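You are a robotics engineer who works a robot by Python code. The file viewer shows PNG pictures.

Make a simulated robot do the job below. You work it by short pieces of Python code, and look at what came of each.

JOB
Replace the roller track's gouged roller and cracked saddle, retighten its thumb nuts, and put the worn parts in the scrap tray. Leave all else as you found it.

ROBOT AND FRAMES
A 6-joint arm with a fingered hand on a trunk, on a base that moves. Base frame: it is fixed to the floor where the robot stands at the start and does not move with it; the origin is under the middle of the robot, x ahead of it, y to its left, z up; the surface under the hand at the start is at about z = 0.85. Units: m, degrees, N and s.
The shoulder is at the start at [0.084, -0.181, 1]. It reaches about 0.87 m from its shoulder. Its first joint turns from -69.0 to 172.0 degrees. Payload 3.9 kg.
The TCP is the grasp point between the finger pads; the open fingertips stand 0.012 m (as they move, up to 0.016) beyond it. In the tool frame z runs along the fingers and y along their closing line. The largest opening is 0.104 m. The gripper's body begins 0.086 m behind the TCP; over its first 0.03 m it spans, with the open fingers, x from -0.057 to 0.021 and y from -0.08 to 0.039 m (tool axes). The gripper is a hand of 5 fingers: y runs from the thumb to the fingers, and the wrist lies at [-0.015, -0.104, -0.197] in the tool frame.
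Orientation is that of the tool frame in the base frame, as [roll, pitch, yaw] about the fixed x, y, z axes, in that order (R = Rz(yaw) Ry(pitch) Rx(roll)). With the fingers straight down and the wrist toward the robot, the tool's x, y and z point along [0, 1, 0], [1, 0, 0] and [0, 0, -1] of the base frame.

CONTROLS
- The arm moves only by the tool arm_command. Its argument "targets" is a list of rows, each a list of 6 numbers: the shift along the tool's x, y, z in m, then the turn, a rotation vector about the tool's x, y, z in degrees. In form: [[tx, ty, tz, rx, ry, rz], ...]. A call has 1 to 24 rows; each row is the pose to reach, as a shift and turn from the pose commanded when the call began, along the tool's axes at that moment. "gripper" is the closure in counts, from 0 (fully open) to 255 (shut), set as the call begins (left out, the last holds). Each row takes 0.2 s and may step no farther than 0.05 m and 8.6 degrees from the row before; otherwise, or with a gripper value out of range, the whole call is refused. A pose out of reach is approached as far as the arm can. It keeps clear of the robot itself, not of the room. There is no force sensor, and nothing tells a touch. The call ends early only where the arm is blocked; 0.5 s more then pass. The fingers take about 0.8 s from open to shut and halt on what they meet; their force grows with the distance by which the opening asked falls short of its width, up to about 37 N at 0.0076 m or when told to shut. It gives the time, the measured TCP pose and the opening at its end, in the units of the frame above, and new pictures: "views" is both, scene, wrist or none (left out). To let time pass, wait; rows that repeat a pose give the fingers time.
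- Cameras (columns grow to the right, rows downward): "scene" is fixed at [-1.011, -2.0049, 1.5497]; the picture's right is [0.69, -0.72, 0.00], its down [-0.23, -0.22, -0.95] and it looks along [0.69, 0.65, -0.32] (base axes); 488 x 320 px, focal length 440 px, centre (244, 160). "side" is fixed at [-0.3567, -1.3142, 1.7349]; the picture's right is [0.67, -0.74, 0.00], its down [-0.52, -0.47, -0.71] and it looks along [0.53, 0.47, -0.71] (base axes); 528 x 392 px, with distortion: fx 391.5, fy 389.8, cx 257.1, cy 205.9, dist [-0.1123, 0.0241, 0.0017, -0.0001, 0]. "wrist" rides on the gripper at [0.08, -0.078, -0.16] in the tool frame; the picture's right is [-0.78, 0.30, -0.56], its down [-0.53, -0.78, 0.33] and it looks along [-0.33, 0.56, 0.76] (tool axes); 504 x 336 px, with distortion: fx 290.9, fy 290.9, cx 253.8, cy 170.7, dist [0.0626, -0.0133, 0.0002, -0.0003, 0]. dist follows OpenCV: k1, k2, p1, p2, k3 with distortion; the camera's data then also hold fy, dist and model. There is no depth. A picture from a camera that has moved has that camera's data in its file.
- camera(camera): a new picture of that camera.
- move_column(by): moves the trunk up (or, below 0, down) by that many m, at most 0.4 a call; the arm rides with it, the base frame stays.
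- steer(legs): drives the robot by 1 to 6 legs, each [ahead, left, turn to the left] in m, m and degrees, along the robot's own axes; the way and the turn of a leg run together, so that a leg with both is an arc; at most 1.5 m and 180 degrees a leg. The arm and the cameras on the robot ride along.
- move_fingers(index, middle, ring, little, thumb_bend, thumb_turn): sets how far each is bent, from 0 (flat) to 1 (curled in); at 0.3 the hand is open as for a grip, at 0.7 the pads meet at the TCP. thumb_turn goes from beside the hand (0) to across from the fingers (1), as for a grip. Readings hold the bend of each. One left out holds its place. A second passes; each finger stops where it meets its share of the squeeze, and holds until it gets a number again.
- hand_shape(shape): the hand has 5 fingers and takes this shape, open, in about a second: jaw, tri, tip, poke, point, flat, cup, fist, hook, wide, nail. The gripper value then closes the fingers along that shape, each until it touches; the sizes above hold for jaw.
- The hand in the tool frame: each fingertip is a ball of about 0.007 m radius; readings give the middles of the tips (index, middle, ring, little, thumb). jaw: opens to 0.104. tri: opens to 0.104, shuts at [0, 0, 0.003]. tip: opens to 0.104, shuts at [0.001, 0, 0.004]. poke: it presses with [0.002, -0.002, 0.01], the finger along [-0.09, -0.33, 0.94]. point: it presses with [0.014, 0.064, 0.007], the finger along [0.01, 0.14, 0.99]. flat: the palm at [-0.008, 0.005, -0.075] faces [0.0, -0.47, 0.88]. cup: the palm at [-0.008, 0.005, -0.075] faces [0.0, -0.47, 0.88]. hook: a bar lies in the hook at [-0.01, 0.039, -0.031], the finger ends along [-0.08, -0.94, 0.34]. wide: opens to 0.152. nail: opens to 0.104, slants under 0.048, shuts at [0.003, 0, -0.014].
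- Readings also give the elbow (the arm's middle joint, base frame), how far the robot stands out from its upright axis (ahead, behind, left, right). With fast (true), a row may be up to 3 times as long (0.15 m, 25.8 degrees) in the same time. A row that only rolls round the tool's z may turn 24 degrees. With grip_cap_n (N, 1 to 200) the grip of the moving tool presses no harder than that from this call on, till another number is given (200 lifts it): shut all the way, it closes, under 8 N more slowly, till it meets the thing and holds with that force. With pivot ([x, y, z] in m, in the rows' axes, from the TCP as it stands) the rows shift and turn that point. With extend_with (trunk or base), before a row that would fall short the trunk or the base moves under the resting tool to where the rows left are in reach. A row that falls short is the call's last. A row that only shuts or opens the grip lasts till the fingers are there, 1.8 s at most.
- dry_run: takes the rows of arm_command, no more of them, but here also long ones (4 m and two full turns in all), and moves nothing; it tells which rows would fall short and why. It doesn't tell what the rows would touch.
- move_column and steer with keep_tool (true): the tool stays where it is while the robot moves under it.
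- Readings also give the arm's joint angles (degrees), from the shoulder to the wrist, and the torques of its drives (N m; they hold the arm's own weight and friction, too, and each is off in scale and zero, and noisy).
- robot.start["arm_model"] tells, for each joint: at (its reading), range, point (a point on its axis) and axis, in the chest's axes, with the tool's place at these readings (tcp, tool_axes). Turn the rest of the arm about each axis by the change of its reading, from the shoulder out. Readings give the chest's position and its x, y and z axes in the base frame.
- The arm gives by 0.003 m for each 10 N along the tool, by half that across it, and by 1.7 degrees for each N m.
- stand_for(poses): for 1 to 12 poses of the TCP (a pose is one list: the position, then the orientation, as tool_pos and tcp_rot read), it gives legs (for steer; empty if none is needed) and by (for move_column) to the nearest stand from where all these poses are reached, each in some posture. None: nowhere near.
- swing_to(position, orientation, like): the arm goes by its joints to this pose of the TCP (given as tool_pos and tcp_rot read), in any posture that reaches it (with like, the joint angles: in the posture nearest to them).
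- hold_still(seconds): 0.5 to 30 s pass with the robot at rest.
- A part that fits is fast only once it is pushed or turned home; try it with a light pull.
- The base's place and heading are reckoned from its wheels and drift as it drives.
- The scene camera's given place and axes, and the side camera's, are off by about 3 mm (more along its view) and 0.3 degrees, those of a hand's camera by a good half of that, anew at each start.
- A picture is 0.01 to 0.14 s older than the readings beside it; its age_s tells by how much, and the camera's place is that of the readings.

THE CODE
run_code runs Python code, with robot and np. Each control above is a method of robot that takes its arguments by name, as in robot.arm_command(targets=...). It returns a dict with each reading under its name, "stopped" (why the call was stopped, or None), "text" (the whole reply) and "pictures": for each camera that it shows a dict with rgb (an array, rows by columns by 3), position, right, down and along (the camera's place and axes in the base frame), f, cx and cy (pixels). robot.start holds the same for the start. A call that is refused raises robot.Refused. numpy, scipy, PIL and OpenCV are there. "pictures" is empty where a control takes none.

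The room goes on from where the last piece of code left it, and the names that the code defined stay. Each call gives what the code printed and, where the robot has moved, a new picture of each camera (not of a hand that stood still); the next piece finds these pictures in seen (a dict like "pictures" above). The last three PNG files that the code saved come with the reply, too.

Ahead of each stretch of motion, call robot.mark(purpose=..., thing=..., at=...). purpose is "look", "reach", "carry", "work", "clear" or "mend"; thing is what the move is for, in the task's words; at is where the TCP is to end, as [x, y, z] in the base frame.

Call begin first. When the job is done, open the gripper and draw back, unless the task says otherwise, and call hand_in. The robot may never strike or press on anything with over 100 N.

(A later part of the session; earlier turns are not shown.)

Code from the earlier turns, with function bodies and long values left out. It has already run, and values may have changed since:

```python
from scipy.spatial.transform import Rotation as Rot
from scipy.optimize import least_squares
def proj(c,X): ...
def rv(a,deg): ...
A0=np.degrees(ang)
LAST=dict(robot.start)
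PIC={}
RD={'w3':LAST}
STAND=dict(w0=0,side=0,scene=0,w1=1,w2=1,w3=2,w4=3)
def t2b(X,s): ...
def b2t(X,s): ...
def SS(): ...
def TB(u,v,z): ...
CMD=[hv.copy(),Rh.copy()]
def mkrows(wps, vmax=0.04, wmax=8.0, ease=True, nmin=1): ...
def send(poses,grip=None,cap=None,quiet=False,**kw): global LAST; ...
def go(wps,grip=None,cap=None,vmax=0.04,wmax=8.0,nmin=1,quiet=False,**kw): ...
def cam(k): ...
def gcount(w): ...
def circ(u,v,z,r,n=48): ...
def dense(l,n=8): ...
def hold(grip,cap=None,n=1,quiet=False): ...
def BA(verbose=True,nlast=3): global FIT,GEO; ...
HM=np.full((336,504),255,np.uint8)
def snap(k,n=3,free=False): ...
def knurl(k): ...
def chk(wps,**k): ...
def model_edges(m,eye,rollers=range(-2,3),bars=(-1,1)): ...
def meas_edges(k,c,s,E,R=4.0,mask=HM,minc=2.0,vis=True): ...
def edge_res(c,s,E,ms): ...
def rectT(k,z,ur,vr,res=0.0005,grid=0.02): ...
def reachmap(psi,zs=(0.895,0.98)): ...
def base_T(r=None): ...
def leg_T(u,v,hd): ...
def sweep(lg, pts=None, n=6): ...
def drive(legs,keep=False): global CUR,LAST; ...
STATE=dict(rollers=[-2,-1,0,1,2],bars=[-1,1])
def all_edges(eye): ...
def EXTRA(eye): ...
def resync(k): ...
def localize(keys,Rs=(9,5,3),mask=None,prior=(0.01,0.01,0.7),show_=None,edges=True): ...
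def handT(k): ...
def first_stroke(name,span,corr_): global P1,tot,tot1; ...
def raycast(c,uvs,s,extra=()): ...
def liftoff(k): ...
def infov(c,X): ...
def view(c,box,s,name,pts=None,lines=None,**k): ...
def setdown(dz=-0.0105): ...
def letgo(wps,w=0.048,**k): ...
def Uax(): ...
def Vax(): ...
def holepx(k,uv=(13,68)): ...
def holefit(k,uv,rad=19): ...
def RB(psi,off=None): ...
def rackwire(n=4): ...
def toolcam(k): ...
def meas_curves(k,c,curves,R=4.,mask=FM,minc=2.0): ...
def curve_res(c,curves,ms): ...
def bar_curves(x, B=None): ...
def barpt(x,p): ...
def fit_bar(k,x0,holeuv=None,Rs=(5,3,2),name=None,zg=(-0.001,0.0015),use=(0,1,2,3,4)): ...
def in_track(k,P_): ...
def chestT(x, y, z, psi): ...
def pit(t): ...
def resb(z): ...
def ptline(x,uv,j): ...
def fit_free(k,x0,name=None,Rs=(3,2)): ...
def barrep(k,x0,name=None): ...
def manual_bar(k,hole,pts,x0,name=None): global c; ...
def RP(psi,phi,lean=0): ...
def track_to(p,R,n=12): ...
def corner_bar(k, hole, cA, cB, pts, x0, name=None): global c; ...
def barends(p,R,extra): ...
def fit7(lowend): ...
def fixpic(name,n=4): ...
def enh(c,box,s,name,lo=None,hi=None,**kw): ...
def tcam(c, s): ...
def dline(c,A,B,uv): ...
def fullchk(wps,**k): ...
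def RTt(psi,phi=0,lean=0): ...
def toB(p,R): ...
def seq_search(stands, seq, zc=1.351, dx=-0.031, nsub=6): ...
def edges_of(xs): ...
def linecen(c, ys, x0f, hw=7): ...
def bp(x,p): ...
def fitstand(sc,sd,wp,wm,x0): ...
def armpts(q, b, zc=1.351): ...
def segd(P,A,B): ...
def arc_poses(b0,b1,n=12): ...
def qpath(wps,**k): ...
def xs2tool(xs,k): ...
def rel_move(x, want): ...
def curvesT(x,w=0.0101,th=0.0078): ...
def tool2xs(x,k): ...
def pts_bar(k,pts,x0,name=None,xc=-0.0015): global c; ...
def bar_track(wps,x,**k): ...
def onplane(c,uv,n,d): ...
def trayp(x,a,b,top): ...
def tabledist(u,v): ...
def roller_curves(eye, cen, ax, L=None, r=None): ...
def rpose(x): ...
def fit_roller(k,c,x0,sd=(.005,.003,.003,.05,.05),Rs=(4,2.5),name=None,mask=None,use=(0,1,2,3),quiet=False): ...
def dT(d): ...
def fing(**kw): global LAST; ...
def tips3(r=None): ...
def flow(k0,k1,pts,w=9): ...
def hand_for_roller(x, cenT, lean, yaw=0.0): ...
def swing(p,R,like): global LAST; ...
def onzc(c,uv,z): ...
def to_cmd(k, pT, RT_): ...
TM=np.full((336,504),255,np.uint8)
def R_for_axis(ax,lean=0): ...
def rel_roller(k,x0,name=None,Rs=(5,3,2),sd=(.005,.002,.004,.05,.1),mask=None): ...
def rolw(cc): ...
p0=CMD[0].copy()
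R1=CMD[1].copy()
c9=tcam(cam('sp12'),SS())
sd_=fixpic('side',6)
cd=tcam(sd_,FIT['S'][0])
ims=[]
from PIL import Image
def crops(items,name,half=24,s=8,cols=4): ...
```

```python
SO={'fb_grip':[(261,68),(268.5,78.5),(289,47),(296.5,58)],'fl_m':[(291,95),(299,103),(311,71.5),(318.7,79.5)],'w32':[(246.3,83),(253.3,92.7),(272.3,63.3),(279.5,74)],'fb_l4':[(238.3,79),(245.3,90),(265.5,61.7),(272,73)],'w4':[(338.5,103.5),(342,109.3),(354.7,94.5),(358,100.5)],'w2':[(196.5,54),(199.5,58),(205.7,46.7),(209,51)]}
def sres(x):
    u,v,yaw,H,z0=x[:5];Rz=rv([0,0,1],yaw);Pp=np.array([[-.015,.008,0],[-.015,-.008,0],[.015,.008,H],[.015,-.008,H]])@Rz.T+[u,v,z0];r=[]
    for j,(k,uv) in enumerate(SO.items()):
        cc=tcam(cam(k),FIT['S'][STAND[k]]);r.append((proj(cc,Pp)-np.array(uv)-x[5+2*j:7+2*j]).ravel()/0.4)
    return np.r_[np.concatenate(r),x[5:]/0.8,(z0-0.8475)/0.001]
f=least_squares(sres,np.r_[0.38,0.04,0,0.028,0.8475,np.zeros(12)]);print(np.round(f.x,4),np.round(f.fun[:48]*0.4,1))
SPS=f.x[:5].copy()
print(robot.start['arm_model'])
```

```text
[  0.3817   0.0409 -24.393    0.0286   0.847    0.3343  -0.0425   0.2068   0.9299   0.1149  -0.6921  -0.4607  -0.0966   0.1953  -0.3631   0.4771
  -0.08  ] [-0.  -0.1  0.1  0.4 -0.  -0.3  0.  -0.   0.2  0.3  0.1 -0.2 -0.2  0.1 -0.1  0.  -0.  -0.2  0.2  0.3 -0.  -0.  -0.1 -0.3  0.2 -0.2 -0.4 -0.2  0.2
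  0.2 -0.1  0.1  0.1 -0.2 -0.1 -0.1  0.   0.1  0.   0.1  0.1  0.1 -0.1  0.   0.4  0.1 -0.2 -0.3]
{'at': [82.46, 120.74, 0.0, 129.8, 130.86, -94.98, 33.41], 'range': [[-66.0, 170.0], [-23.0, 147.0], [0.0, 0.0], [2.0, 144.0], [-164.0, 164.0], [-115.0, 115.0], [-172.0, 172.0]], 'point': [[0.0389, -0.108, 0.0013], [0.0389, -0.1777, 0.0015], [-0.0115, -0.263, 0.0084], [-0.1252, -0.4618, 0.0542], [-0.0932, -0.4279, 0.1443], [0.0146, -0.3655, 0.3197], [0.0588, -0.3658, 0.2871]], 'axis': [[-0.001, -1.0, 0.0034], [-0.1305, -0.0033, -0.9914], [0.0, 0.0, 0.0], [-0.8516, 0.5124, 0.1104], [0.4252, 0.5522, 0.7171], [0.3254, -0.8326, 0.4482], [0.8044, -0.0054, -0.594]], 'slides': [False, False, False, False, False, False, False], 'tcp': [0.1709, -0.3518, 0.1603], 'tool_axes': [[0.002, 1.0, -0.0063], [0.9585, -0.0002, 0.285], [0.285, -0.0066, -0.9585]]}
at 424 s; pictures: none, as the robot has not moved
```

```python
def p6T(p,R):
    p,R=toB(np.array(p),R);return [float(a) for a in np.r_[p,Rot.from_matrix(R).as_euler('xyz',degrees=True)]]
def after_legs(legs):
    x,y,th=LAST['robot x, y, heading']
    for lg in legs:
        t=np.radians(lg[2]);Vm=np.eye(2) if abs(t)<1e-4 else np.array([[np.sin(t),-(1-np.cos(t))],[1-np.cos(t),np.sin(t)]])/t
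        d=rv([0,0,1],th)@np.r_[Vm@np.array(lg[:2]),0];x+=d[0];y+=d[1];th+=lg[2]
    p=b2t([x,y,0],SS());return np.round([p[0],p[1],th-A0-SS()[2]],3)
for nm,R_ in [('psi-24',RTt(-24.4)),('psi-24 lean-15',RTt(-24.4,0,-15)),('psi-24 lean-30',RTt(-24.4,0,-30)),('psi65 phi30',RTt(65.6,30)),('psi65 phi-30',RTt(65.6,-30)),('psi65 phi-45',RTt(65.6,-45)),('psi-114 phi40',RTt(-114.4,40))]:
    try:
        r=robot.stand_for(poses=[p6T([0.3817,0.0409,0.872],R_)])
        print(nm,np.round(R_[:,2],2),{k:v for k,v in r.items() if k in('legs','by')},after_legs(r.get('legs') or []),r['text'][:200].replace('\n',' | '))
    except Exception as e: print(nm,e)
print(robot.start['text'][:1500])
```

```text
psi-24 [ 0.  0. -1.] {'legs': [[0.15, -0.15, 0.0]], 'by': -0.2} [-0.358  0.231 30.156] legs: [[0.15, -0.15, 0.0]] | by: -0.2
psi-24 lean-15 [ 0.24 -0.11 -0.97] {'legs': [[0.15, -0.075, 0.0]], 'by': -0.2} [-0.395  0.296 30.156] legs: [[0.15, -0.075, 0.0]] | by: -0.2
psi-24 lean-30 [ 0.46 -0.21 -0.87] {'legs': [[0.075, -0.075, 0.0]], 'by': -0.3} [-0.46   0.258 30.156] legs: [[0.075, -0.075, 0.0]] | by: -0.3
psi65 phi30 [-0.46  0.21 -0.87] {'legs': None, 'by': None} [-0.563  0.286 30.156] legs: None | by: None
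psi65 phi-30 [ 0.46 -0.21 -0.87] {'legs': [[0.15, -0.15, 0.0]], 'by': -0.2} [-0.358  0.231 30.156] legs: [[0.15, -0.15, 0.0]] | by: -0.2
psi65 phi-45 [ 0.64 -0.29 -0.71] {'legs': [[0.15, -0.15, 0.0]], 'by': -0.2} [-0.358  0.231 30.156] legs: [[0.15, -0.15, 0.0]] | by: -0.2
psi-114 phi40 [ 0.59 -0.27 -0.77] {'legs': [[0.225, 0.0, 0.0]], 'by': -0.3} [-0.368  0.399 30.156] legs: [[0.225, 0.0, 0.0]] | by: -0.3
clock: 0.0
tool_pos: [0.2556, -0.3602, 1.1107]
tcp_rot: [180.0, 0.0, 90.0]
grip_width: 0.1035
shape: jaw
bend: [0.3, 0.3, 0.3, 0.3, 0.3, 0.97]
fingertips: [[0.007, 0.0574, 0.0036], [-0.0112, 0.0589, 0.0034], [-0.0282, 0.0592, 0.0002], [-0.0427, 0.0571, -0.0187], [0.0007, -0.0591, 0.0023]]
joint angles: [82.5, 120.7, 0.0, 129.8, 130.9, -95.0, 33.4]
joint torques: [-1.65, 4.11, 0.08, -4.39, -1.0, 0.62, 0.03]
elbow: [-0.0555, -0.4662, 1.0973]
trunk travel left (down, up): [-0.124, 0.333]
robot x, y, heading: [-0.0017, 0.0005, 0.1]
stands out: [0.333, 0.284, 0.284, 0.55]
chest position: [0.0471, -0.0035, 1.0098]
chest axes: [[0.9587, 0.001, -0.2843], [0.0, 1.0, 0.0036], [0.2843, -0.0034, 0.9587]]
at 424 s; pictures: scene, wrist, side
```

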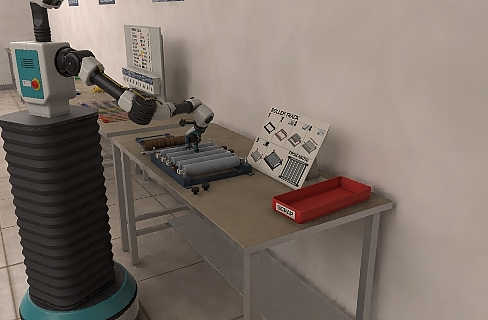

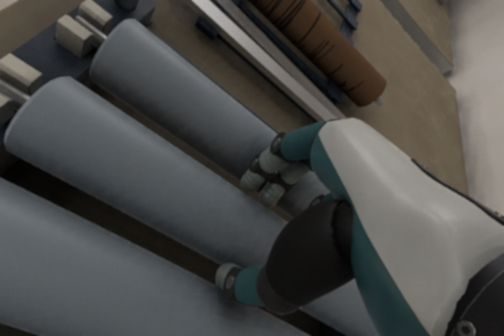

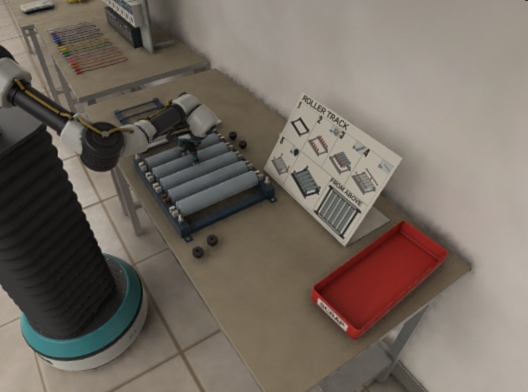

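```python
sd_=fixpic('side');sc_=fixpic('scene')
x,y,th=LAST['robot x, y, heading']
def rb(P_,x=x,y=y,th=th): return np.array(P_)@rv([0,0,1],th).T+[x,y,0]
def rrect(x0,x1,b,z): return rb(dense([(x0,-b,z),(x1,-b,z),(x1,b,z),(x0,b,z),(x0,-b,z)],10))
Ls=[rrect(-0.2,0.2,0.15,z) for z in (0.85,1.15)]+[rb(circ(0,0,0.3,0.284))]
enh(sc_,(0,0,200,320),4,'a_scene.png',lines=Ls);enh(sd_,(0,0,200,392),3,'a_side.png',lines=Ls)
s0=robot.start['pictures']['scene'];Ls0=[dense([(-.2,-.15,z),(.2,-.15,z),(.2,.15,z),(-.2,.15,z),(-.2,-.15,z)],10) for z in (0.85,)]
enh(s0,(0,0,260,320),4,'a_s0.png',lines=Ls0)
print(sorted({(round(RD[k]['chest position'][2],2)) for k in RD}))
```

```text
[1.01, 1.35]
at 424 s; pictures: a_scene.png, a_side.png, a_s0.png
```

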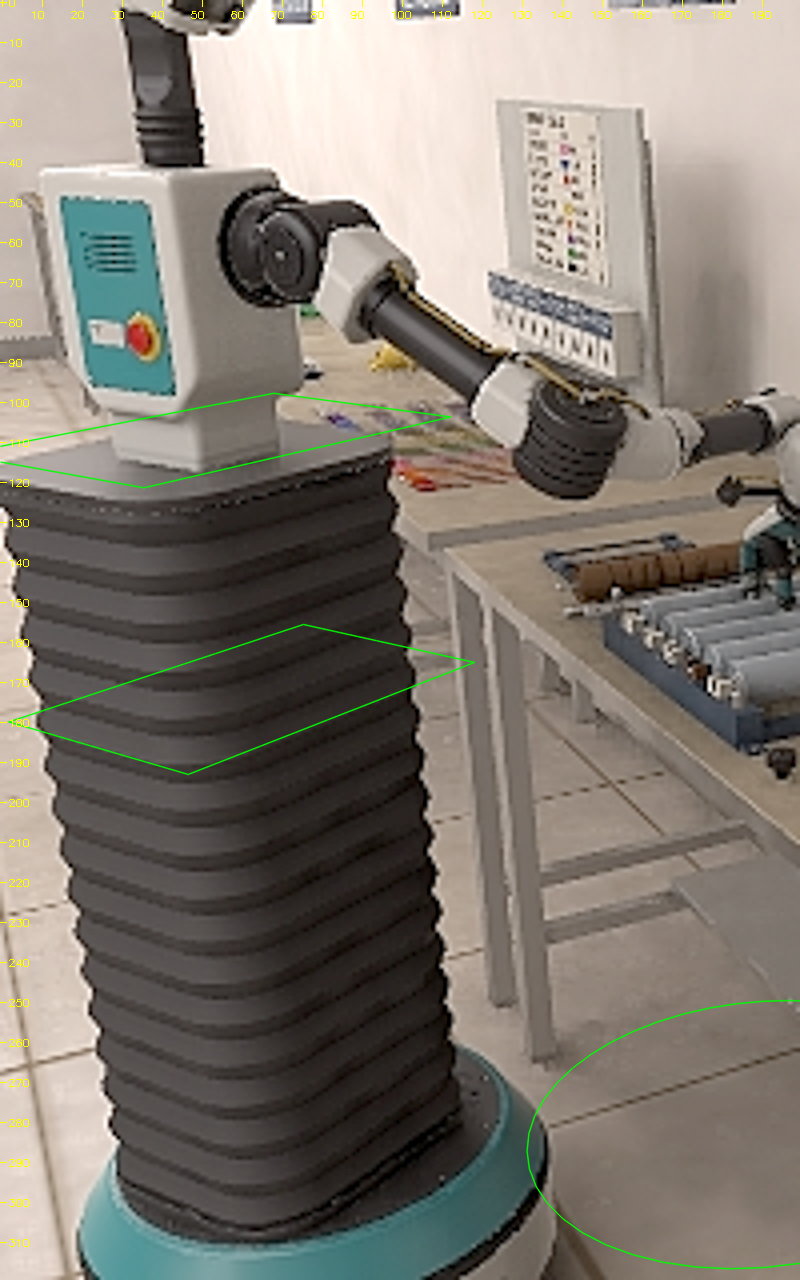

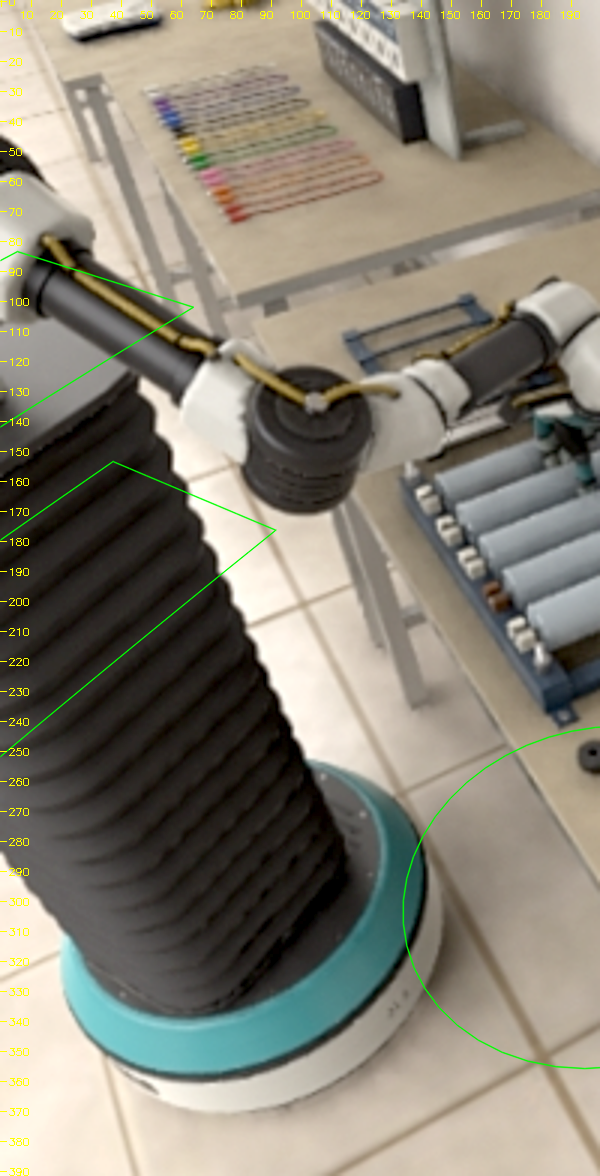

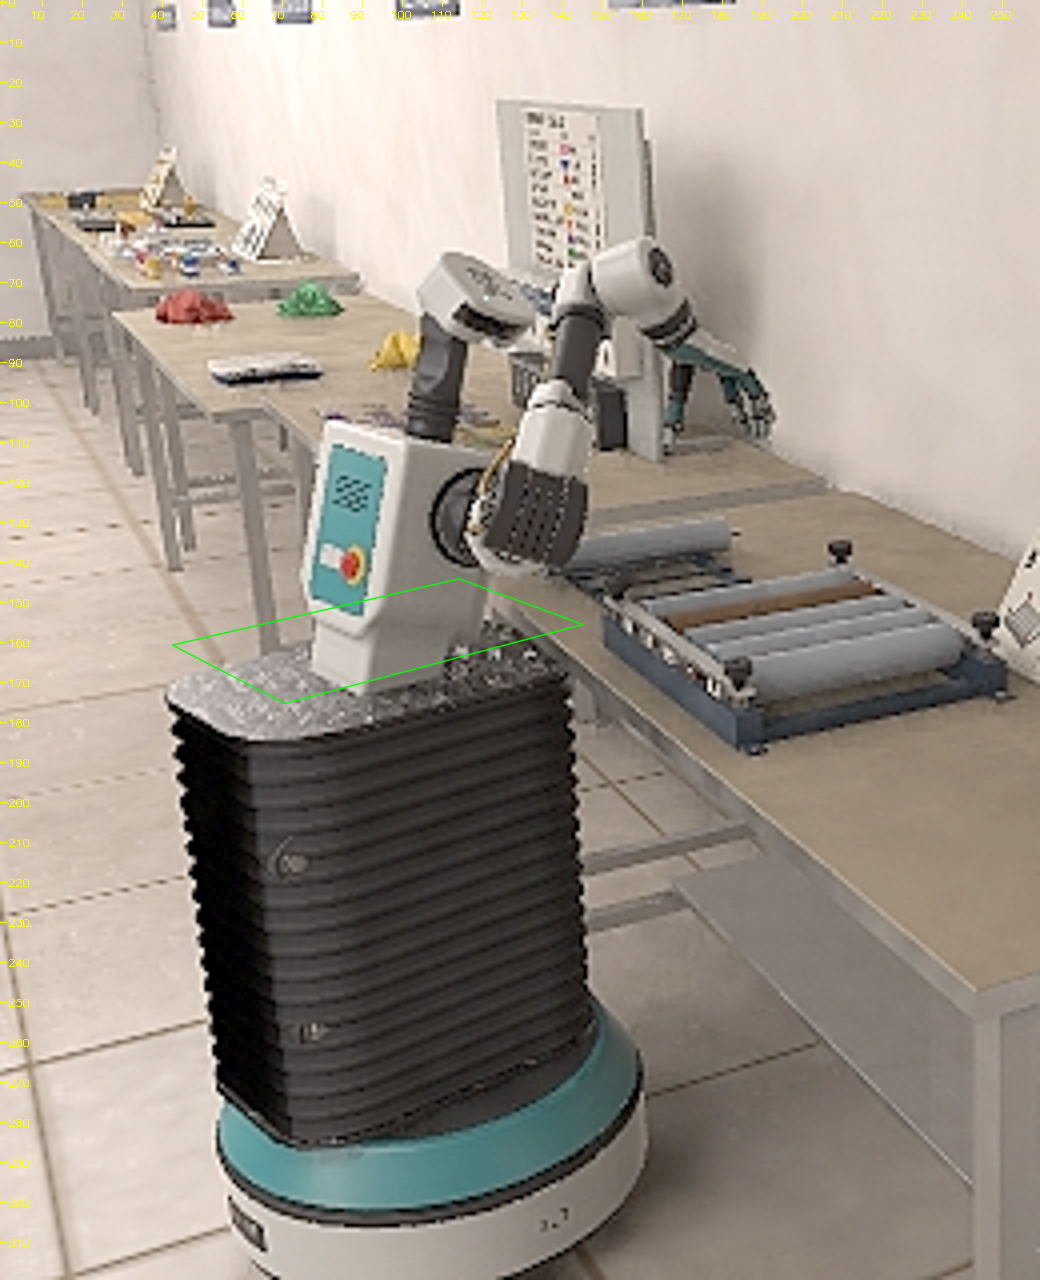

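```python
def rr2(x0,x1,b,rc,z):
    t=np.linspace(0,np.pi/2,7);P_=[]
    for (cx,cy,a0) in [(x1-rc,b-rc,0),(x0+rc,b-rc,np.pi/2),(x0+rc,-b+rc,np.pi),(x1-rc,-b+rc,1.5*np.pi)]: P_+= [(cx+rc*np.cos(a0+a),cy+rc*np.sin(a0+a),z) for a in t]
    return np.array(P_+P_[:1])
bu,bv,bh=base_T();cs=tcam(sc_,FIT['S'][0]);cd=tcam(sd_,FIT['S'][0])
tb=lambda P_:np.array(P_)@rv([0,0,1],bh).T+[bu,bv,0]
Ls=[tb(dense(rr2(-0.21,0.17,0.15,0.07,z),3)) for z in (0.30,0.85,1.11)]+[tb(circ(0,0,0.3,0.284)-TB(0,0,0)*0) if False else tb(np.c_[0.284*np.cos(np.linspace(0,6.29,60)),0.284*np.sin(np.linspace(0,6.29,60)),np.full(60,0.17)])]
enh(cs,(0,90,150,320),6,'a_scene.png',lines=Ls);enh(cd,(0,100,160,392),4,'a_side.png',lines=Ls)
enh(s0,(30,140,170,320),7,'a_s0.png',lines=[dense(rr2(-0.21,0.17,0.15,0.07,z),3) for z in (0.30,0.79)])
```

```text
at 424 s; pictures: a_scene.png, a_side.png, a_s0.png
```

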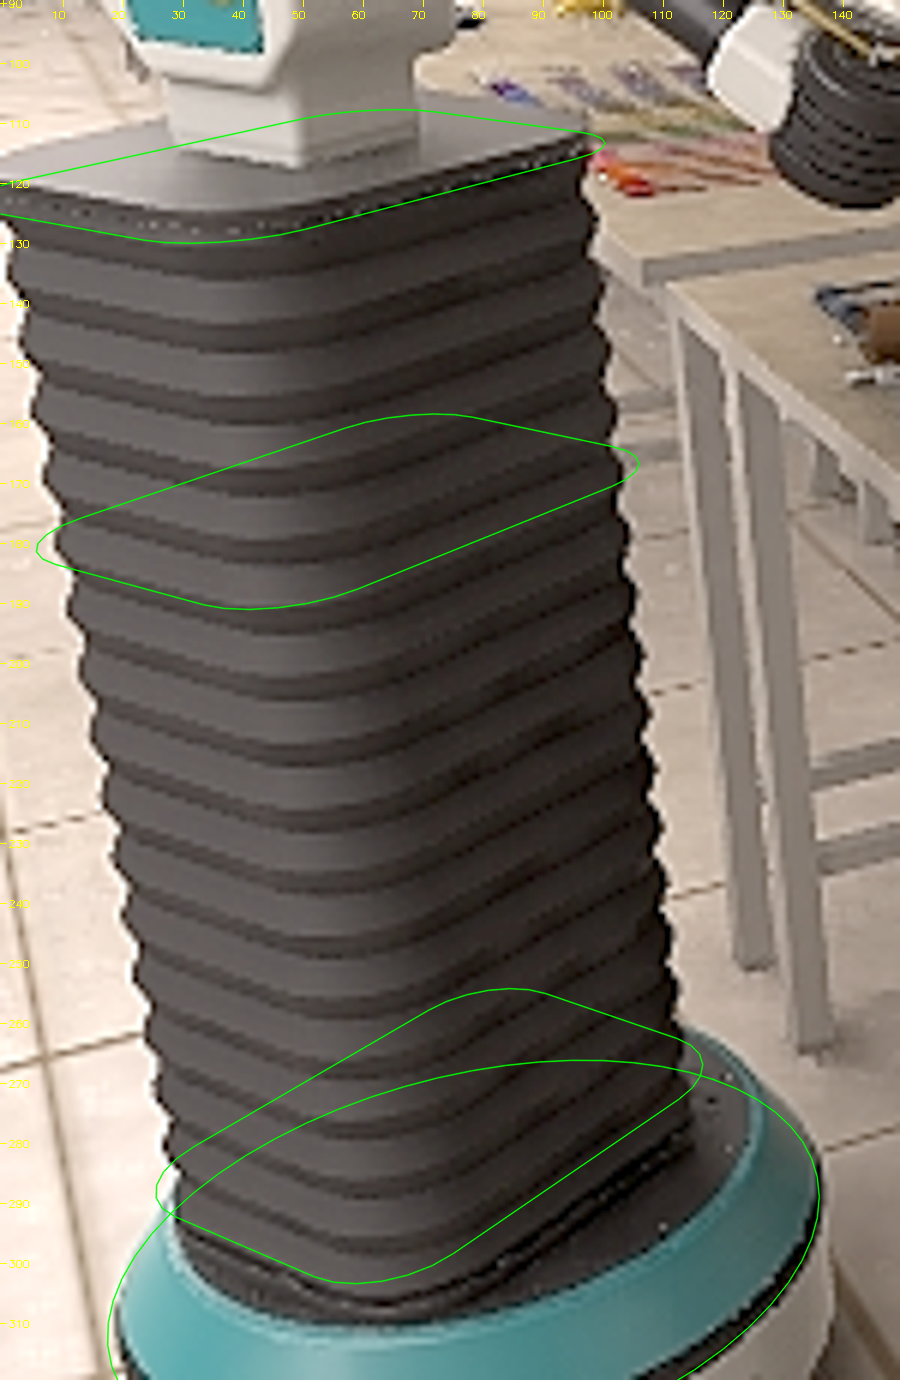

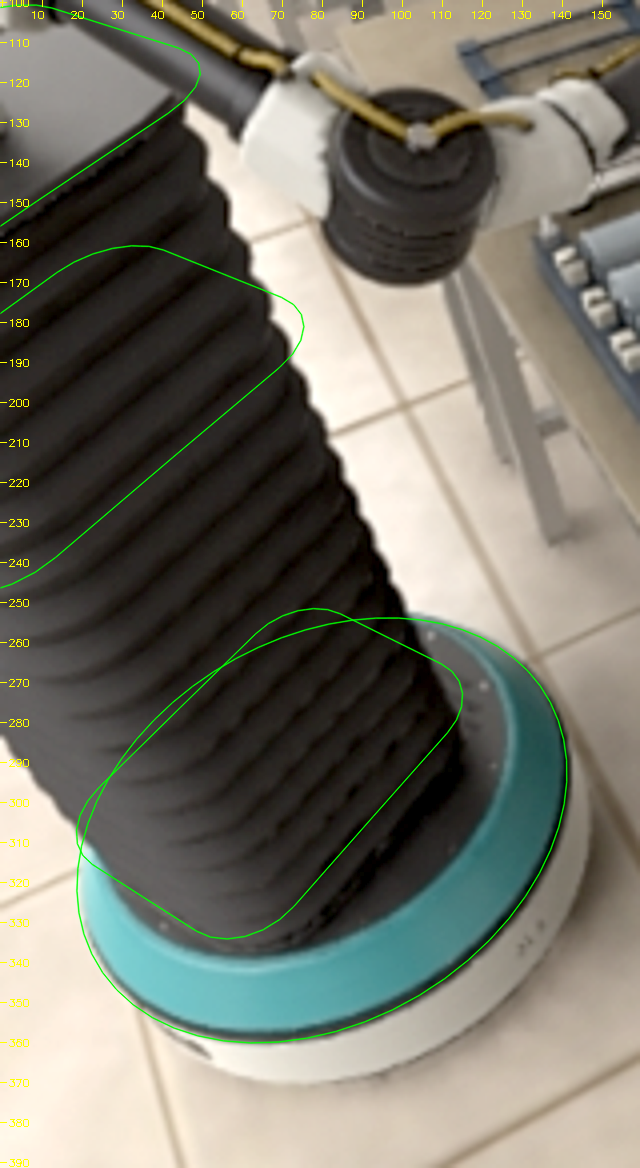

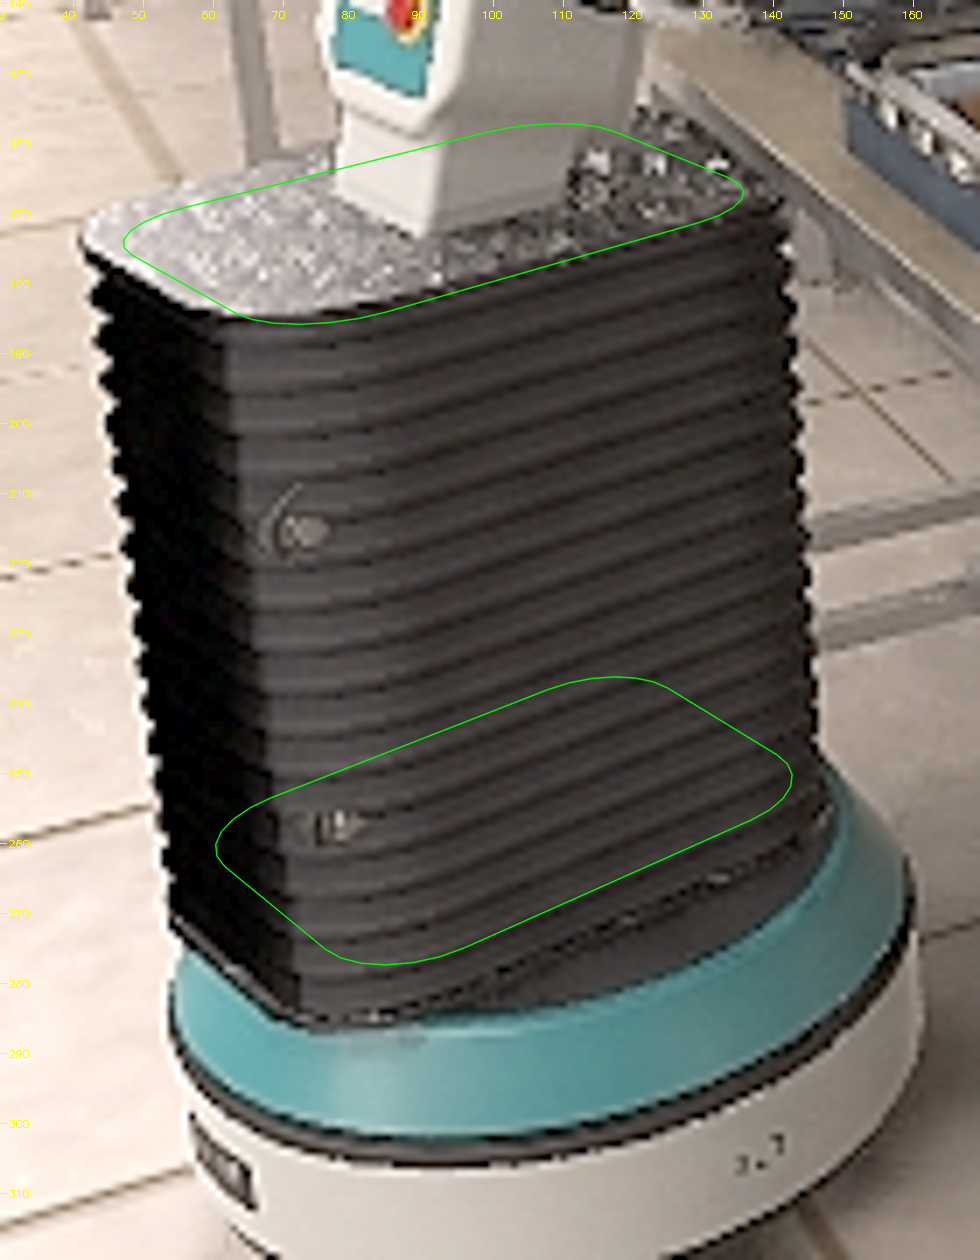

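```python
cs0=tcam(sc_,FIT['S'][0])
print('shelf',onplane(cs0,(170,220),np.array([0,1.,0]),0.72),onplane(cs0,(135,232),np.array([0,1.,0]),0.72))
def ext(h): 
    h=np.radians(h);return 0.08*abs(np.cos(h))+0.085*abs(np.sin(h))+0.07+(0.04*abs(np.cos(h)) if np.cos(h)<0 else 0)
G=[(u,v,h) for u in (-0.44,-0.48,-0.52,-0.58,-0.66) for v in np.arange(-0.8,0.31,0.05) for h in range(10,101,10)]
G=np.array(G)
def best(seq,G=G,n=6,**k):
    w,Qs,Es=seq_search(G,seq,**k);o=np.argsort(-w)[:n]
    for i in o:
        if w[i]>-50: print(np.round(G[i],3),round(w[i],1),[np.round(q).astype(int).tolist() for q in Qs[i]],'elz',np.round(Es[i][:,2].min(),2))
    return w
import time;t0=time.time()
TRr=[([0.21,-0.627,0.97],RTt(95)),([0.21,-0.627,0.88],RTt(95))]
R4=[([0,-0.085,0.96],RTt(90,0,9.7)),([0,-0.085,0.904],RTt(90,0,9.7)),([0,0.011,0.945],RTt(90,0,9.7))]
PK=[([-0.152,-0.064,0.95],RTt(0)),([-0.152,-0.064,0.90],RTt(0))]
TRs=[([0.09,-0.62,0.95],RTt(0)),([0.09,-0.62,0.875],RTt(0))]
print('tray roller');w1=best(TRr);print('roller4');w2=best(R4);print('pocket');w3=best(PK);print('tray saddle');w4=best(TRs);print(time.time()-t0)
for nm,w in (('all',np.minimum.reduce([w1,w2,w3,w4])),('r4+pk+ts',np.minimum.reduce([w2,w3,w4])),('r4+pk',np.minimum(w2,w3)),('tr+r4',np.minimum(w1,w2))):
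    o=np.argsort(-w)[:6];print(nm,[(np.round(G[i],2).tolist(),round(w[i])) for i in o])
```

```text
shelf [0.1199 0.72   0.2427] [-0.1202  0.72    0.2204]
tray roller
[-0.44 -0.8  60.  ] 38.4 [[19, 48, 79, 72, -74, -45], [21, 40, 63, 68, -69, -58]] elz 1.13
[-0.44 -0.65 50.  ] 34.8 [[13, 55, 81, 84, -75, -55], [17, 45, 66, 76, -73, -67]] elz 1.14
[-0.44 -0.7  50.  ] 34.8 [[21, 46, 79, 73, -80, -53], [23, 38, 63, 68, -75, -65]] elz 1.13
[-0.44 -0.75 50.  ] 31.6 [[28, 38, 74, 64, -83, -52], [30, 32, 58, 61, -75, -65]] elz 1.13
[-0.44 -0.75 60.  ] 31.0 [[7, 59, 83, 84, -66, -45], [12, 47, 69, 77, -66, -58]] elz 1.14
[-0.44 -0.55 40.  ] 29.0 [[22, 49, 73, 80, -86, -66], [26, 41, 55, 72, -81, -80]] elz 1.14
roller4
[-0.52 -0.45 80.  ] 37.4 [[10, 44, 94, 48, -76, -7], [10, 39, 87, 44, -71, -12], [33, 28, 68, 33, -78, -20]] elz 1.1
[-0.44 -0.5  90.  ] 37.2 [[-1, 50, 105, 46, -72, 12], [0, 42, 98, 40, -68, 6], [24, 31, 80, 32, -78, -5]] elz 1.11
[-0.44 -0.55 90.  ] 36.3 [[13, 39, 94, 39, -79, 2], [12, 34, 86, 35, -72, -2], [36, 26, 63, 27, -75, -12]] elz 1.09
[-0.48 -0.5  90.  ] 34.9 [[-1, 55, 99, 52, -67, 8], [1, 46, 92, 46, -65, 1], [27, 35, 73, 36, -75, -10]] elz 1.12
[-0.58 -0.35 70.  ] 34.8 [[12, 46, 92, 55, -77, -19], [12, 40, 84, 51, -72, -25], [33, 28, 69, 38, -80, -29]] elz 1.11
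[-0.48 -0.45 80.  ] 34.7 [[8, 41, 101, 44, -79, -2], [7, 35, 94, 39, -73, -8], [29, 25, 76, 30, -80, -15]] elz 1.09
pocket
[-0.66  0.3  10.  ] 39.4 [[-4, 46, 105, 33, -61, 23], [-3, 39, 97, 29, -57, 18]] elz 1.1
[-0.66  0.25 10.  ] 36.0 [[-1, 36, 108, 24, -69, 22], [-1, 31, 101, 21, -63, 17]] elz 1.07
[-0.66  0.2  10.  ] 34.2 [[3, 24, 110, 15, -76, 18], [1, 21, 103, 12, -67, 15]] elz 1.04
[-0.66  0.15 10.  ] 34.0 [[6, 13, 110, 5, -79, 14], [4, 11, 103, 4, -70, 13]] elz 1.03
[-0.66  0.1  20.  ] 27.7 [[-2, 18, 116, 3, -80, 26], [-4, 15, 109, 0, -71, 26]] elz 1.03
[-0.66  0.2  20.  ] 27.7 [[-17, 49, 116, 21, -63, 46], [-15, 39, 109, 16, -59, 38]] elz 1.1
tray saddle
[-0.48 -0.25 10.  ] 49.7 [[12, 37, 90, 31, -65, 11], [12, 31, 78, 28, -55, 5]] elz 1.08
[-0.58 -0.4  30.  ] 48.1 [[8, 42, 88, 23, -64, 32], [10, 35, 76, 18, -54, 27]] elz 1.09
[-0.52 -0.35 20.  ] 47.6 [[8, 37, 94, 23, -67, 24], [9, 30, 82, 18, -57, 19]] elz 1.07
[-0.48 -0.2  10.  ] 46.7 [[12, 43, 84, 39, -61, 7], [14, 36, 72, 36, -52, -1]] elz 1.1
[-0.58 -0.45 30.  ] 45.8 [[13, 33, 88, 15, -69, 30], [13, 28, 76, 11, -57, 28]] elz 1.08
[-0.58 -0.5  40.  ] 45.6 [[1, 44, 95, 18, -68, 48], [3, 36, 83, 11, -58, 44]] elz 1.09
6.137967109680176
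all [([-0.58, -0.45, 40.0], -99), ([-0.58, -0.4, 20.0], -99), ([-0.58, -0.4, 10.0], -99), ([-0.58, -0.45, 100.0], -99), ([-0.58, -0.45, 90.0], -99), ([-0.58, -0.45, 80.0], -99)]
r4+pk+ts [([-0.58, -0.45, 40.0], -99), ([-0.58, -0.4, 20.0], -99), ([-0.58, -0.4, 10.0], -99), ([-0.58, -0.45, 100.0], -99), ([-0.58, -0.45, 90.0], -99), ([-0.58, -0.45, 80.0], -99)]
r4+pk [([-0.66, -0.15, 50.0], 25), ([-0.66, -0.05, 40.0], 24), ([-0.66, -0.1, 40.0], 23), ([-0.66, -0.1, 50.0], 23), ([-0.66, -0.2, 50.0], 23), ([-0.66, -0.25, 60.0], 22)]
tr+r4 [([-0.44, -0.4, 50.0], 1), ([-0.44, -0.45, 50.0], 1), ([-0.66, 0.15, 30.0], -99), ([-0.66, 0.15, 40.0], -99), ([-0.66, 0.15, 50.0], -99), ([-0.66, 0.15, 60.0], -99)]
at 424 s; pictures: none, as the robot has not moved
```

```python
G=np.array([(u,v,h) for u in (-0.45,-0.48,-0.51,-0.55,-0.6,-0.66) for v in np.arange(-0.6,-0.04,0.04) for h in range(30,101,5)])
PK90=[([-0.152,-0.064,0.95],RTt(90)),([-0.152,-0.064,0.90],RTt(90))]
print('r4');w2=best(R4,G,n=2);print('pk90');w3=best(PK90,G,n=3)
w23=np.minimum(w2,w3);o=np.argsort(-w23)[:8];print([(np.round(G[i],2).tolist(),round(w23[i])) for i in o])
res_=[]
for psi in (-30,0,30,60,90):
    for ln,phi in ((0,0),(-25,0),(0,-25)):
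        w4,Qs,Es=seq_search(G,[([-0.152,-0.064,0.96],RTt(90)),([-0.02,-0.35,0.97],RTt((90+psi)/2,phi/2,ln/2)),([0.085,-0.595,0.94],RTt(psi,phi,ln)),([0.085,-0.595,0.875],RTt(psi,phi,ln))])
        w=np.minimum(w23,w4);i=w.argmax();print(psi,ln,phi,np.round(G[i],2),round(w[i],1),np.round(Qs[i]).astype(int).tolist() if w[i]>-50 else '')
```

```text
r4
[-0.48 -0.52 90.  ] 40.4 [[6, 50, 95, 48, -72, 4], [6, 43, 87, 44, -67, -2], [32, 32, 66, 34, -74, -13]] elz 1.12
[-0.51 -0.48 85.  ] 39.3 [[7, 49, 94, 50, -72, -2], [7, 42, 87, 46, -68, -8], [32, 31, 67, 35, -76, -17]] elz 1.11
pk90
[-0.6  -0.56 90.  ] 49.7 [[12, 38, 91, 38, -65, 0], [12, 34, 83, 36, -59, -4]] elz 1.09
[-0.66 -0.52 85.  ] 49.1 [[14, 41, 86, 46, -64, -8], [14, 37, 79, 44, -59, -14]] elz 1.1
[-0.55 -0.6  95.  ] 48.7 [[12, 36, 91, 33, -66, 6], [12, 32, 84, 31, -60, 2]] elz 1.08
[([-0.45, -0.56, 95.0], 36), ([-0.51, -0.48, 80.0], 35), ([-0.48, -0.52, 85.0], 34), ([-0.51, -0.52, 90.0], 34), ([-0.48, -0.52, 90.0], 33), ([-0.45, -0.52, 90.0], 32), ([-0.48, -0.48, 80.0], 32), ([-0.48, -0.56, 95.0], 32)]
-30 0 0 [-0.6 -0.2 30. ] 13.6 [[16, -6, 107, 26, -101, -49], [-8, 52, 111, 40, -60, 19], [7, 52, 69, 23, -59, 53], [13, 44, 55, 17, -50, 48]]
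-30 -25 0 [-0.6 -0.2 30. ] 13.6 [[16, -6, 107, 26, -101, -49], [-21, 57, 112, 28, -37, 32], [-7, 48, 73, -17, -44, 87], [0, 40, 57, -31, -33, 93]]
-30 0 -25 [-0.6  -0.24 40.  ] 18.5 [[14, 2, 110, 30, -96, -39], [-24, 61, 118, 20, -59, 43], [6, 51, 67, 7, -78, 52], [12, 43, 52, -2, -67, 52]]
0 0 0 [-0.6 -0.2 30. ] 13.6 [[16, -6, 107, 26, -101, -49], [-7, 57, 108, 57, -56, 0], [3, 60, 68, 52, -45, 15], [11, 50, 54, 49, -41, 3]]
0 -25 0 [-0.45 -0.6  30.  ] -99.0 
0 0 -25 [-0.6 -0.2 30. ] 13.6 [[16, -6, 107, 26, -101, -49], [-8, 49, 113, 36, -60, 1], [7, 48, 71, 12, -56, 20], [12, 41, 57, 6, -46, 18]]
30 0 0 [-0.6  -0.24 35.  ] 9.8 [[17, -5, 105, 25, -99, -45], [-11, 64, 107, 70, -51, -13], [-4, 69, 64, 91, -43, -30], [10, 57, 48, 84, -47, -43]]
30 -25 0 [-0.6  -0.24 35.  ] -18.7 [[17, -5, 105, 25, -99, -45], [-27, 78, 108, 85, -19, -18], [-18, 73, 55, 163, -29, -90], [1, 60, 38, 142, -38, -91]]
30 0 -25 [-0.6 -0.2 30. ] 13.6 [[16, -6, 107, 26, -101, -49], [-9, 56, 111, 53, -54, -16], [-6, 60, 75, 43, -36, -11], [3, 50, 63, 42, -33, -23]]
60 0 0 [-0.45 -0.6  30.  ] -99.0 
60 -25 0 [-0.45 -0.6  30.  ] -99.0 
60 0 -25 [-0.6 -0.2 30. ] 13.6 [[16, -6, 107, 26, -101, -49], [-7, 60, 106, 71, -54, -39], [1, 65, 63, 93, -42, -77], [14, 55, 46, 89, -46, -92]]
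90 0 0 [-0.45 -0.6  30.  ] -99.0 
90 -25 0 [-0.45 -0.6  30.  ] -99.0 
90 0 -25 [-0.6  -0.28 40.  ] -12.7 [[18, -4, 104, 24, -96, -42], [-18, 73, 109, 84, -41, -44], [-10, 74, 55, 128, -54, -115], [11, 61, 36, 109, -63, -124]]
at 424 s; pictures: none, as the robot has not moved
```

```python
G=np.array([(u,v,h) for u in (-0.46,-0.48,-0.5) for v in np.arange(-0.6,-0.3,0.03) for h in range(20,60,4) if np.hypot(u+0.18,v+0.72)>0.345])
w=best([([0.05,-0.53,0.985],RTt(95)),([0.12,-0.625,0.97],RTt(95)),([0.21,-0.627,0.94],RTt(95)),([0.21,-0.627,0.88],RTt(95))],G,n=8)
cen=np.array([-0.007,0.3645,0.880]);Rg=RTt(90.4)
pH,RH=toB(cen+[0,0,0.048],Rg)
wps=[(CMD[0]+[0,0,0.03],CMD[1].copy()),(TB(-0.002,0.11,0.962),RH),(TB(-0.006,0.31,0.955),RH),(pH,RH)]
print(chk(wps,vmax=0.045))
```

```text
[-0.46 -0.51 40.  ] 11.5 [[-8, 63, 115, 84, -63, -38], [-8, 71, 94, 103, -62, -62], [29, 48, 56, 77, -87, -79], [37, 42, 37, 70, -83, -92]] elz 1.17
[-0.46 -0.48 40.  ] 1.9 [[-20, 80, 115, 98, -46, -43], [-15, 79, 91, 115, -57, -69], [28, 51, 53, 80, -88, -82], [42, 44, 27, 69, -84, -99]] elz 1.18
{'margin': 21.9, 'elbow': -0.121, 'err': 0.0, 'q': [25.0, 11.0, 86.0, 43.0, -91.0, -54.0]}
at 424 s; pictures: none, as the robot has not moved
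```

```python
robot.mark(purpose='reach',thing='gouged roller',at=[float(a) for a in pH-[0,0,0.049]])
ps=mkrows(wps,vmax=0.045)
send(ps[:2]);send(ps[2:],grip=gcount(0.066),cap=16)
snap('g20',free=True)
c=tcam(cam('g20'),SS())
xg=fit_roller('g20',c,np.r_[cen,0.007,0],sd=(.005,.004,.0003,.05,.001),Rs=(6,4,2.5),name='sp0.png',mask=TM)
```

```text
t 425.7 stop None dp mm [0.2 2.1 0.3] dr [-0.  -0.1 -0.2] w 0.0508 at [-0.0018  0.0995  0.9559]
t 427.9 stop None dp mm [ 1.6  1.9 -1.1] dr [0.  0.1 0.1] w 0.0656 at [-0.006   0.3668  0.9269]
roller [ -7.4 364.  880.6] yaw,pitch [0.36 0.02] sd [0.1 0.1 0.2] [0.07 0.06] n [45 46 11 22]
at 428 s; pictures: scene, wrist, side, sp0.png
```

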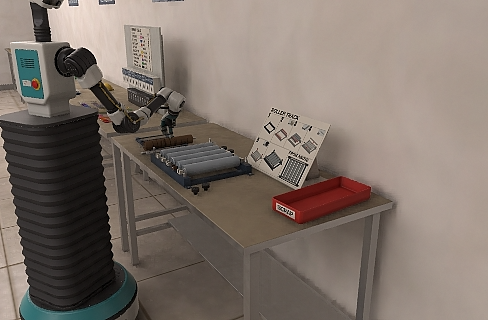

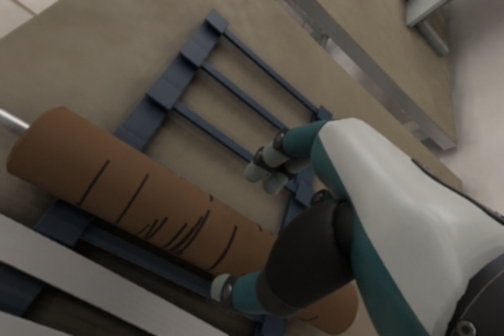

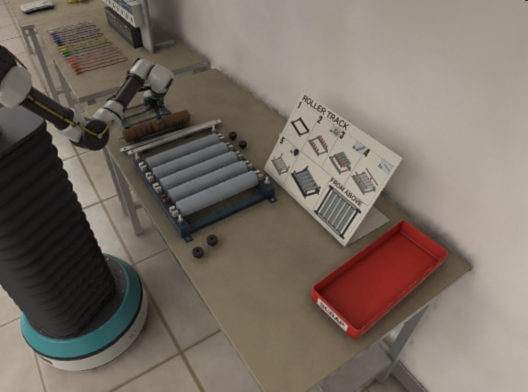

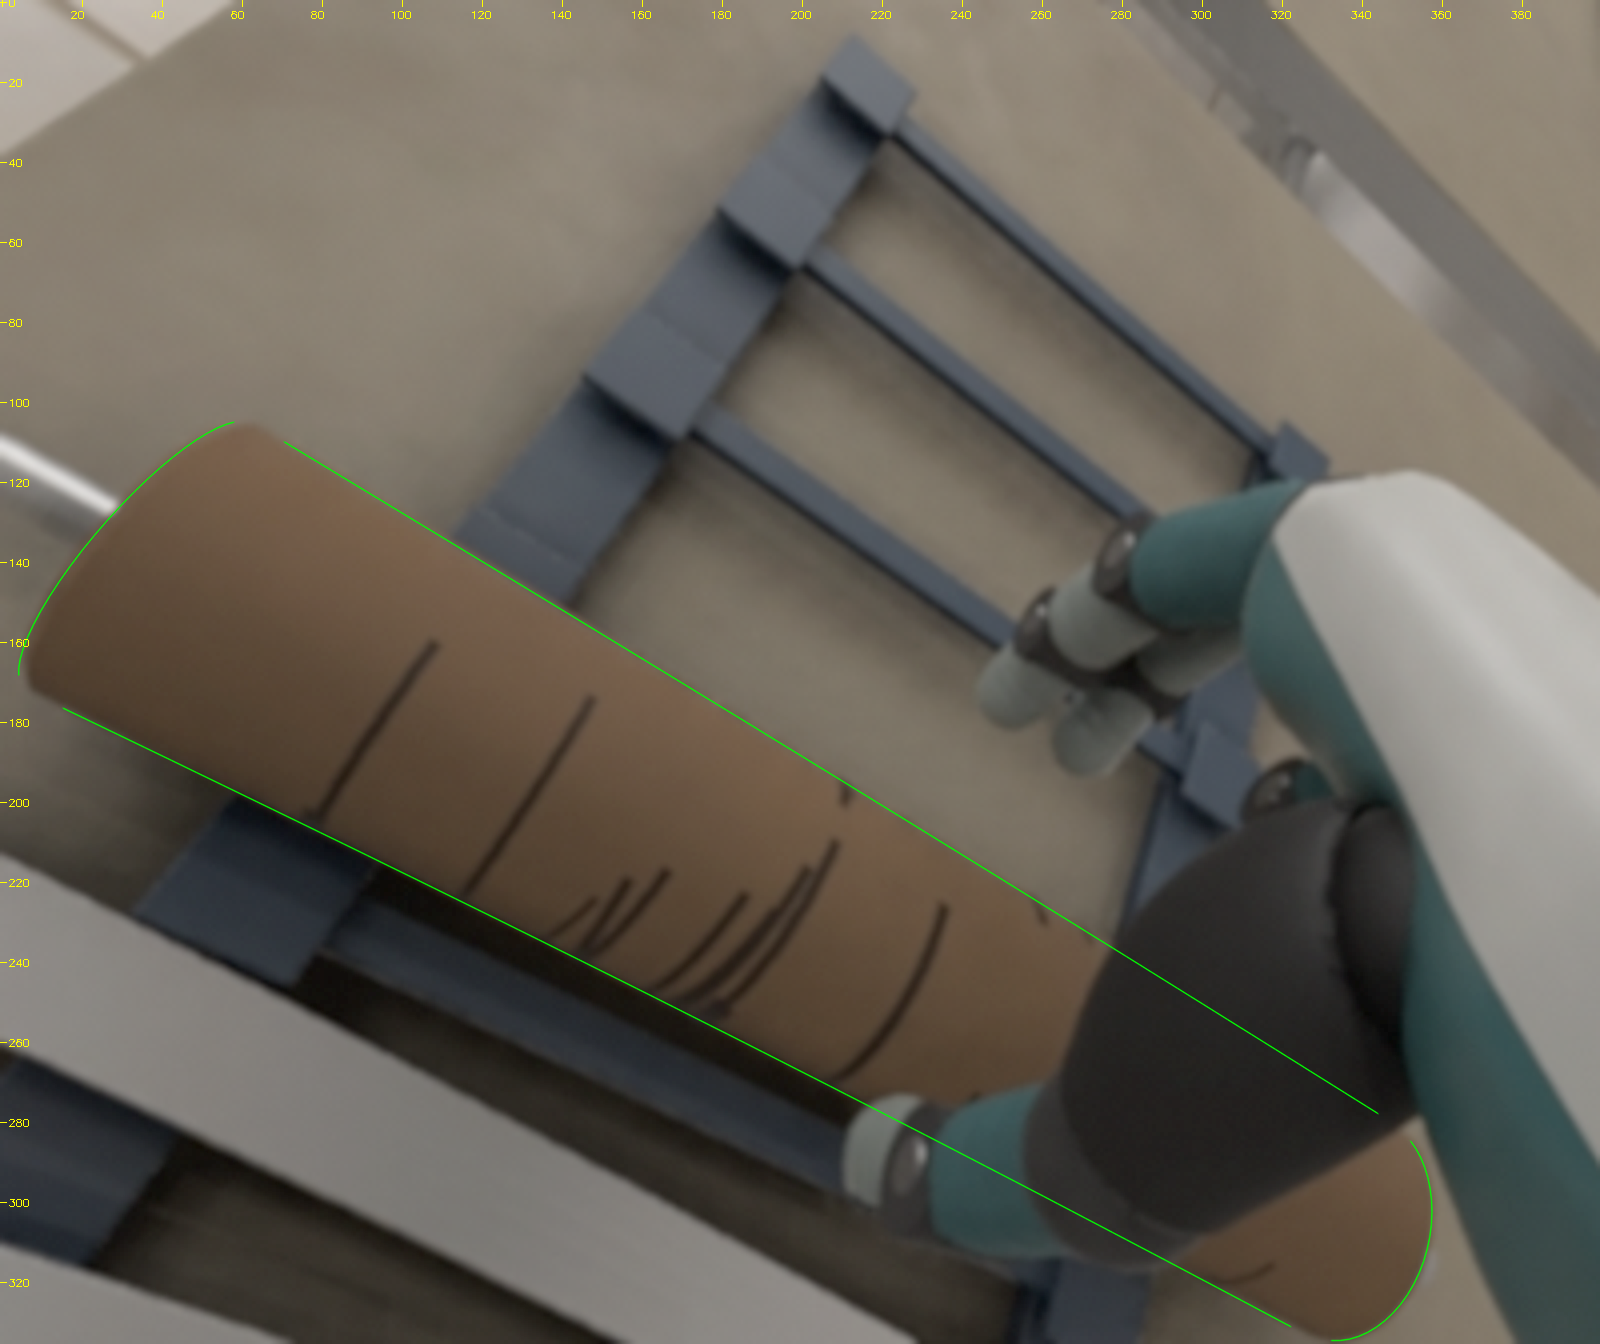

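```python
cen=np.array([-0.0074,0.364,0.8803]);Rg=RTt(90.36)
p,R=to_cmd('g20',cen-Rg@np.array([0,-0.0003,-0.001]),Rg)
go([(p+[0,0,0.024],R),(p,R)],vmax=0.02)
hold(255,cap=16,n=1)
assert 0.039<LAST['grip_width']<0.047
robot.mark(purpose='carry',thing='gouged roller',at=[float(a) for a in TB(0.21,-0.63,0.88)])
wps=[(p+[0,0,0.03],R),toB(np.array([-0.015,0.35,0.96]),RTt(90)),toB(np.array([-0.04,0.30,0.985]),RTt(88)),toB(np.array([-0.06,0.22,0.988]),RTt(86))]
Q=np.array(qpath(wps,vmax=0.03));print(chk(wps),Q.max(0).round())
assert Q[:,1].max()<80
go(wps,vmax=0.03)
snap('g21',n=2,free=True)
xr=rel_roller('g21',np.array([0,-0.001,-0.002,0,0]),name='sp1.png')
lg=leg_T(-0.462,-0.512,40);print(lg)
cw=in_track('g21',[rpose(xr)[0]+rpose(xr)[1]*s for s in (0.16,-0.16)])
sweep(lg,[TB(*a) for a in cw],n=7)
```

```text
t 429.1 stop None dp mm [ 0.2  0.9 -0.8] dr [0.1 0.1 0.1] w 0.0656 at [-0.0082  0.3644  0.8793]
t 431.1 stop None dp mm [ 0.2  0.9 -1. ] dr [-0.   0.2  0.1] w 0.0419 at [-0.0082  0.3644  0.8791]
{'margin': 19.3, 'elbow': -0.118, 'err': 0.0, 'q': [-0.0, 50.0, 116.0, 74.0, -75.0, -34.0]} [ 24.  50.   0. 116.  74. -75. -34.]
t 433.6 stop None dp mm [ 0.9 -2.1  1.5] dr [0.1 0.1 0.2] w 0.0415 at [-0.0585  0.2182  0.9895]
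roller [ 2.3  0.8 -1. ] yaw,pitch [0.62 0.13] sd [0.3 0.4 1. ] [0.24 0.63] n [28 49  1  0]
  tips vs axis [[0.0283, 0.0047], [0.028, 0.0048], [-0.0285, 0.0041]] world ends [[-0.2128, 0.2321, 0.9896], [0.0903, 0.2079, 0.9901]]
[-0.3764629879975523, -0.7114562936766761, 9.843890799471296]
[-0.563  0.286] [[-0.221, 0.233, 0.99], [0.098, 0.207, 0.99]]
[-0.555  0.152] [[-0.212, 0.109, 0.99], [0.107, 0.092, 0.99]]
[-0.544  0.018] [[-0.2, -0.015, 0.99], [0.12, -0.022, 0.99]]
[-0.529 -0.115] [[-0.184, -0.139, 0.99], [0.136, -0.137, 0.99]]
[-0.511 -0.248] [[-0.165, -0.262, 0.99], [0.155, -0.251, 0.99]]
[-0.488 -0.38 ] [[-0.142, -0.384, 0.99], [0.177, -0.364, 0.99]]
[-0.462 -0.512] [[-0.116, -0.506, 0.99], [0.203, -0.476, 0.99]]
at 434 s; pictures: scene, wrist, side, sp1.png
```

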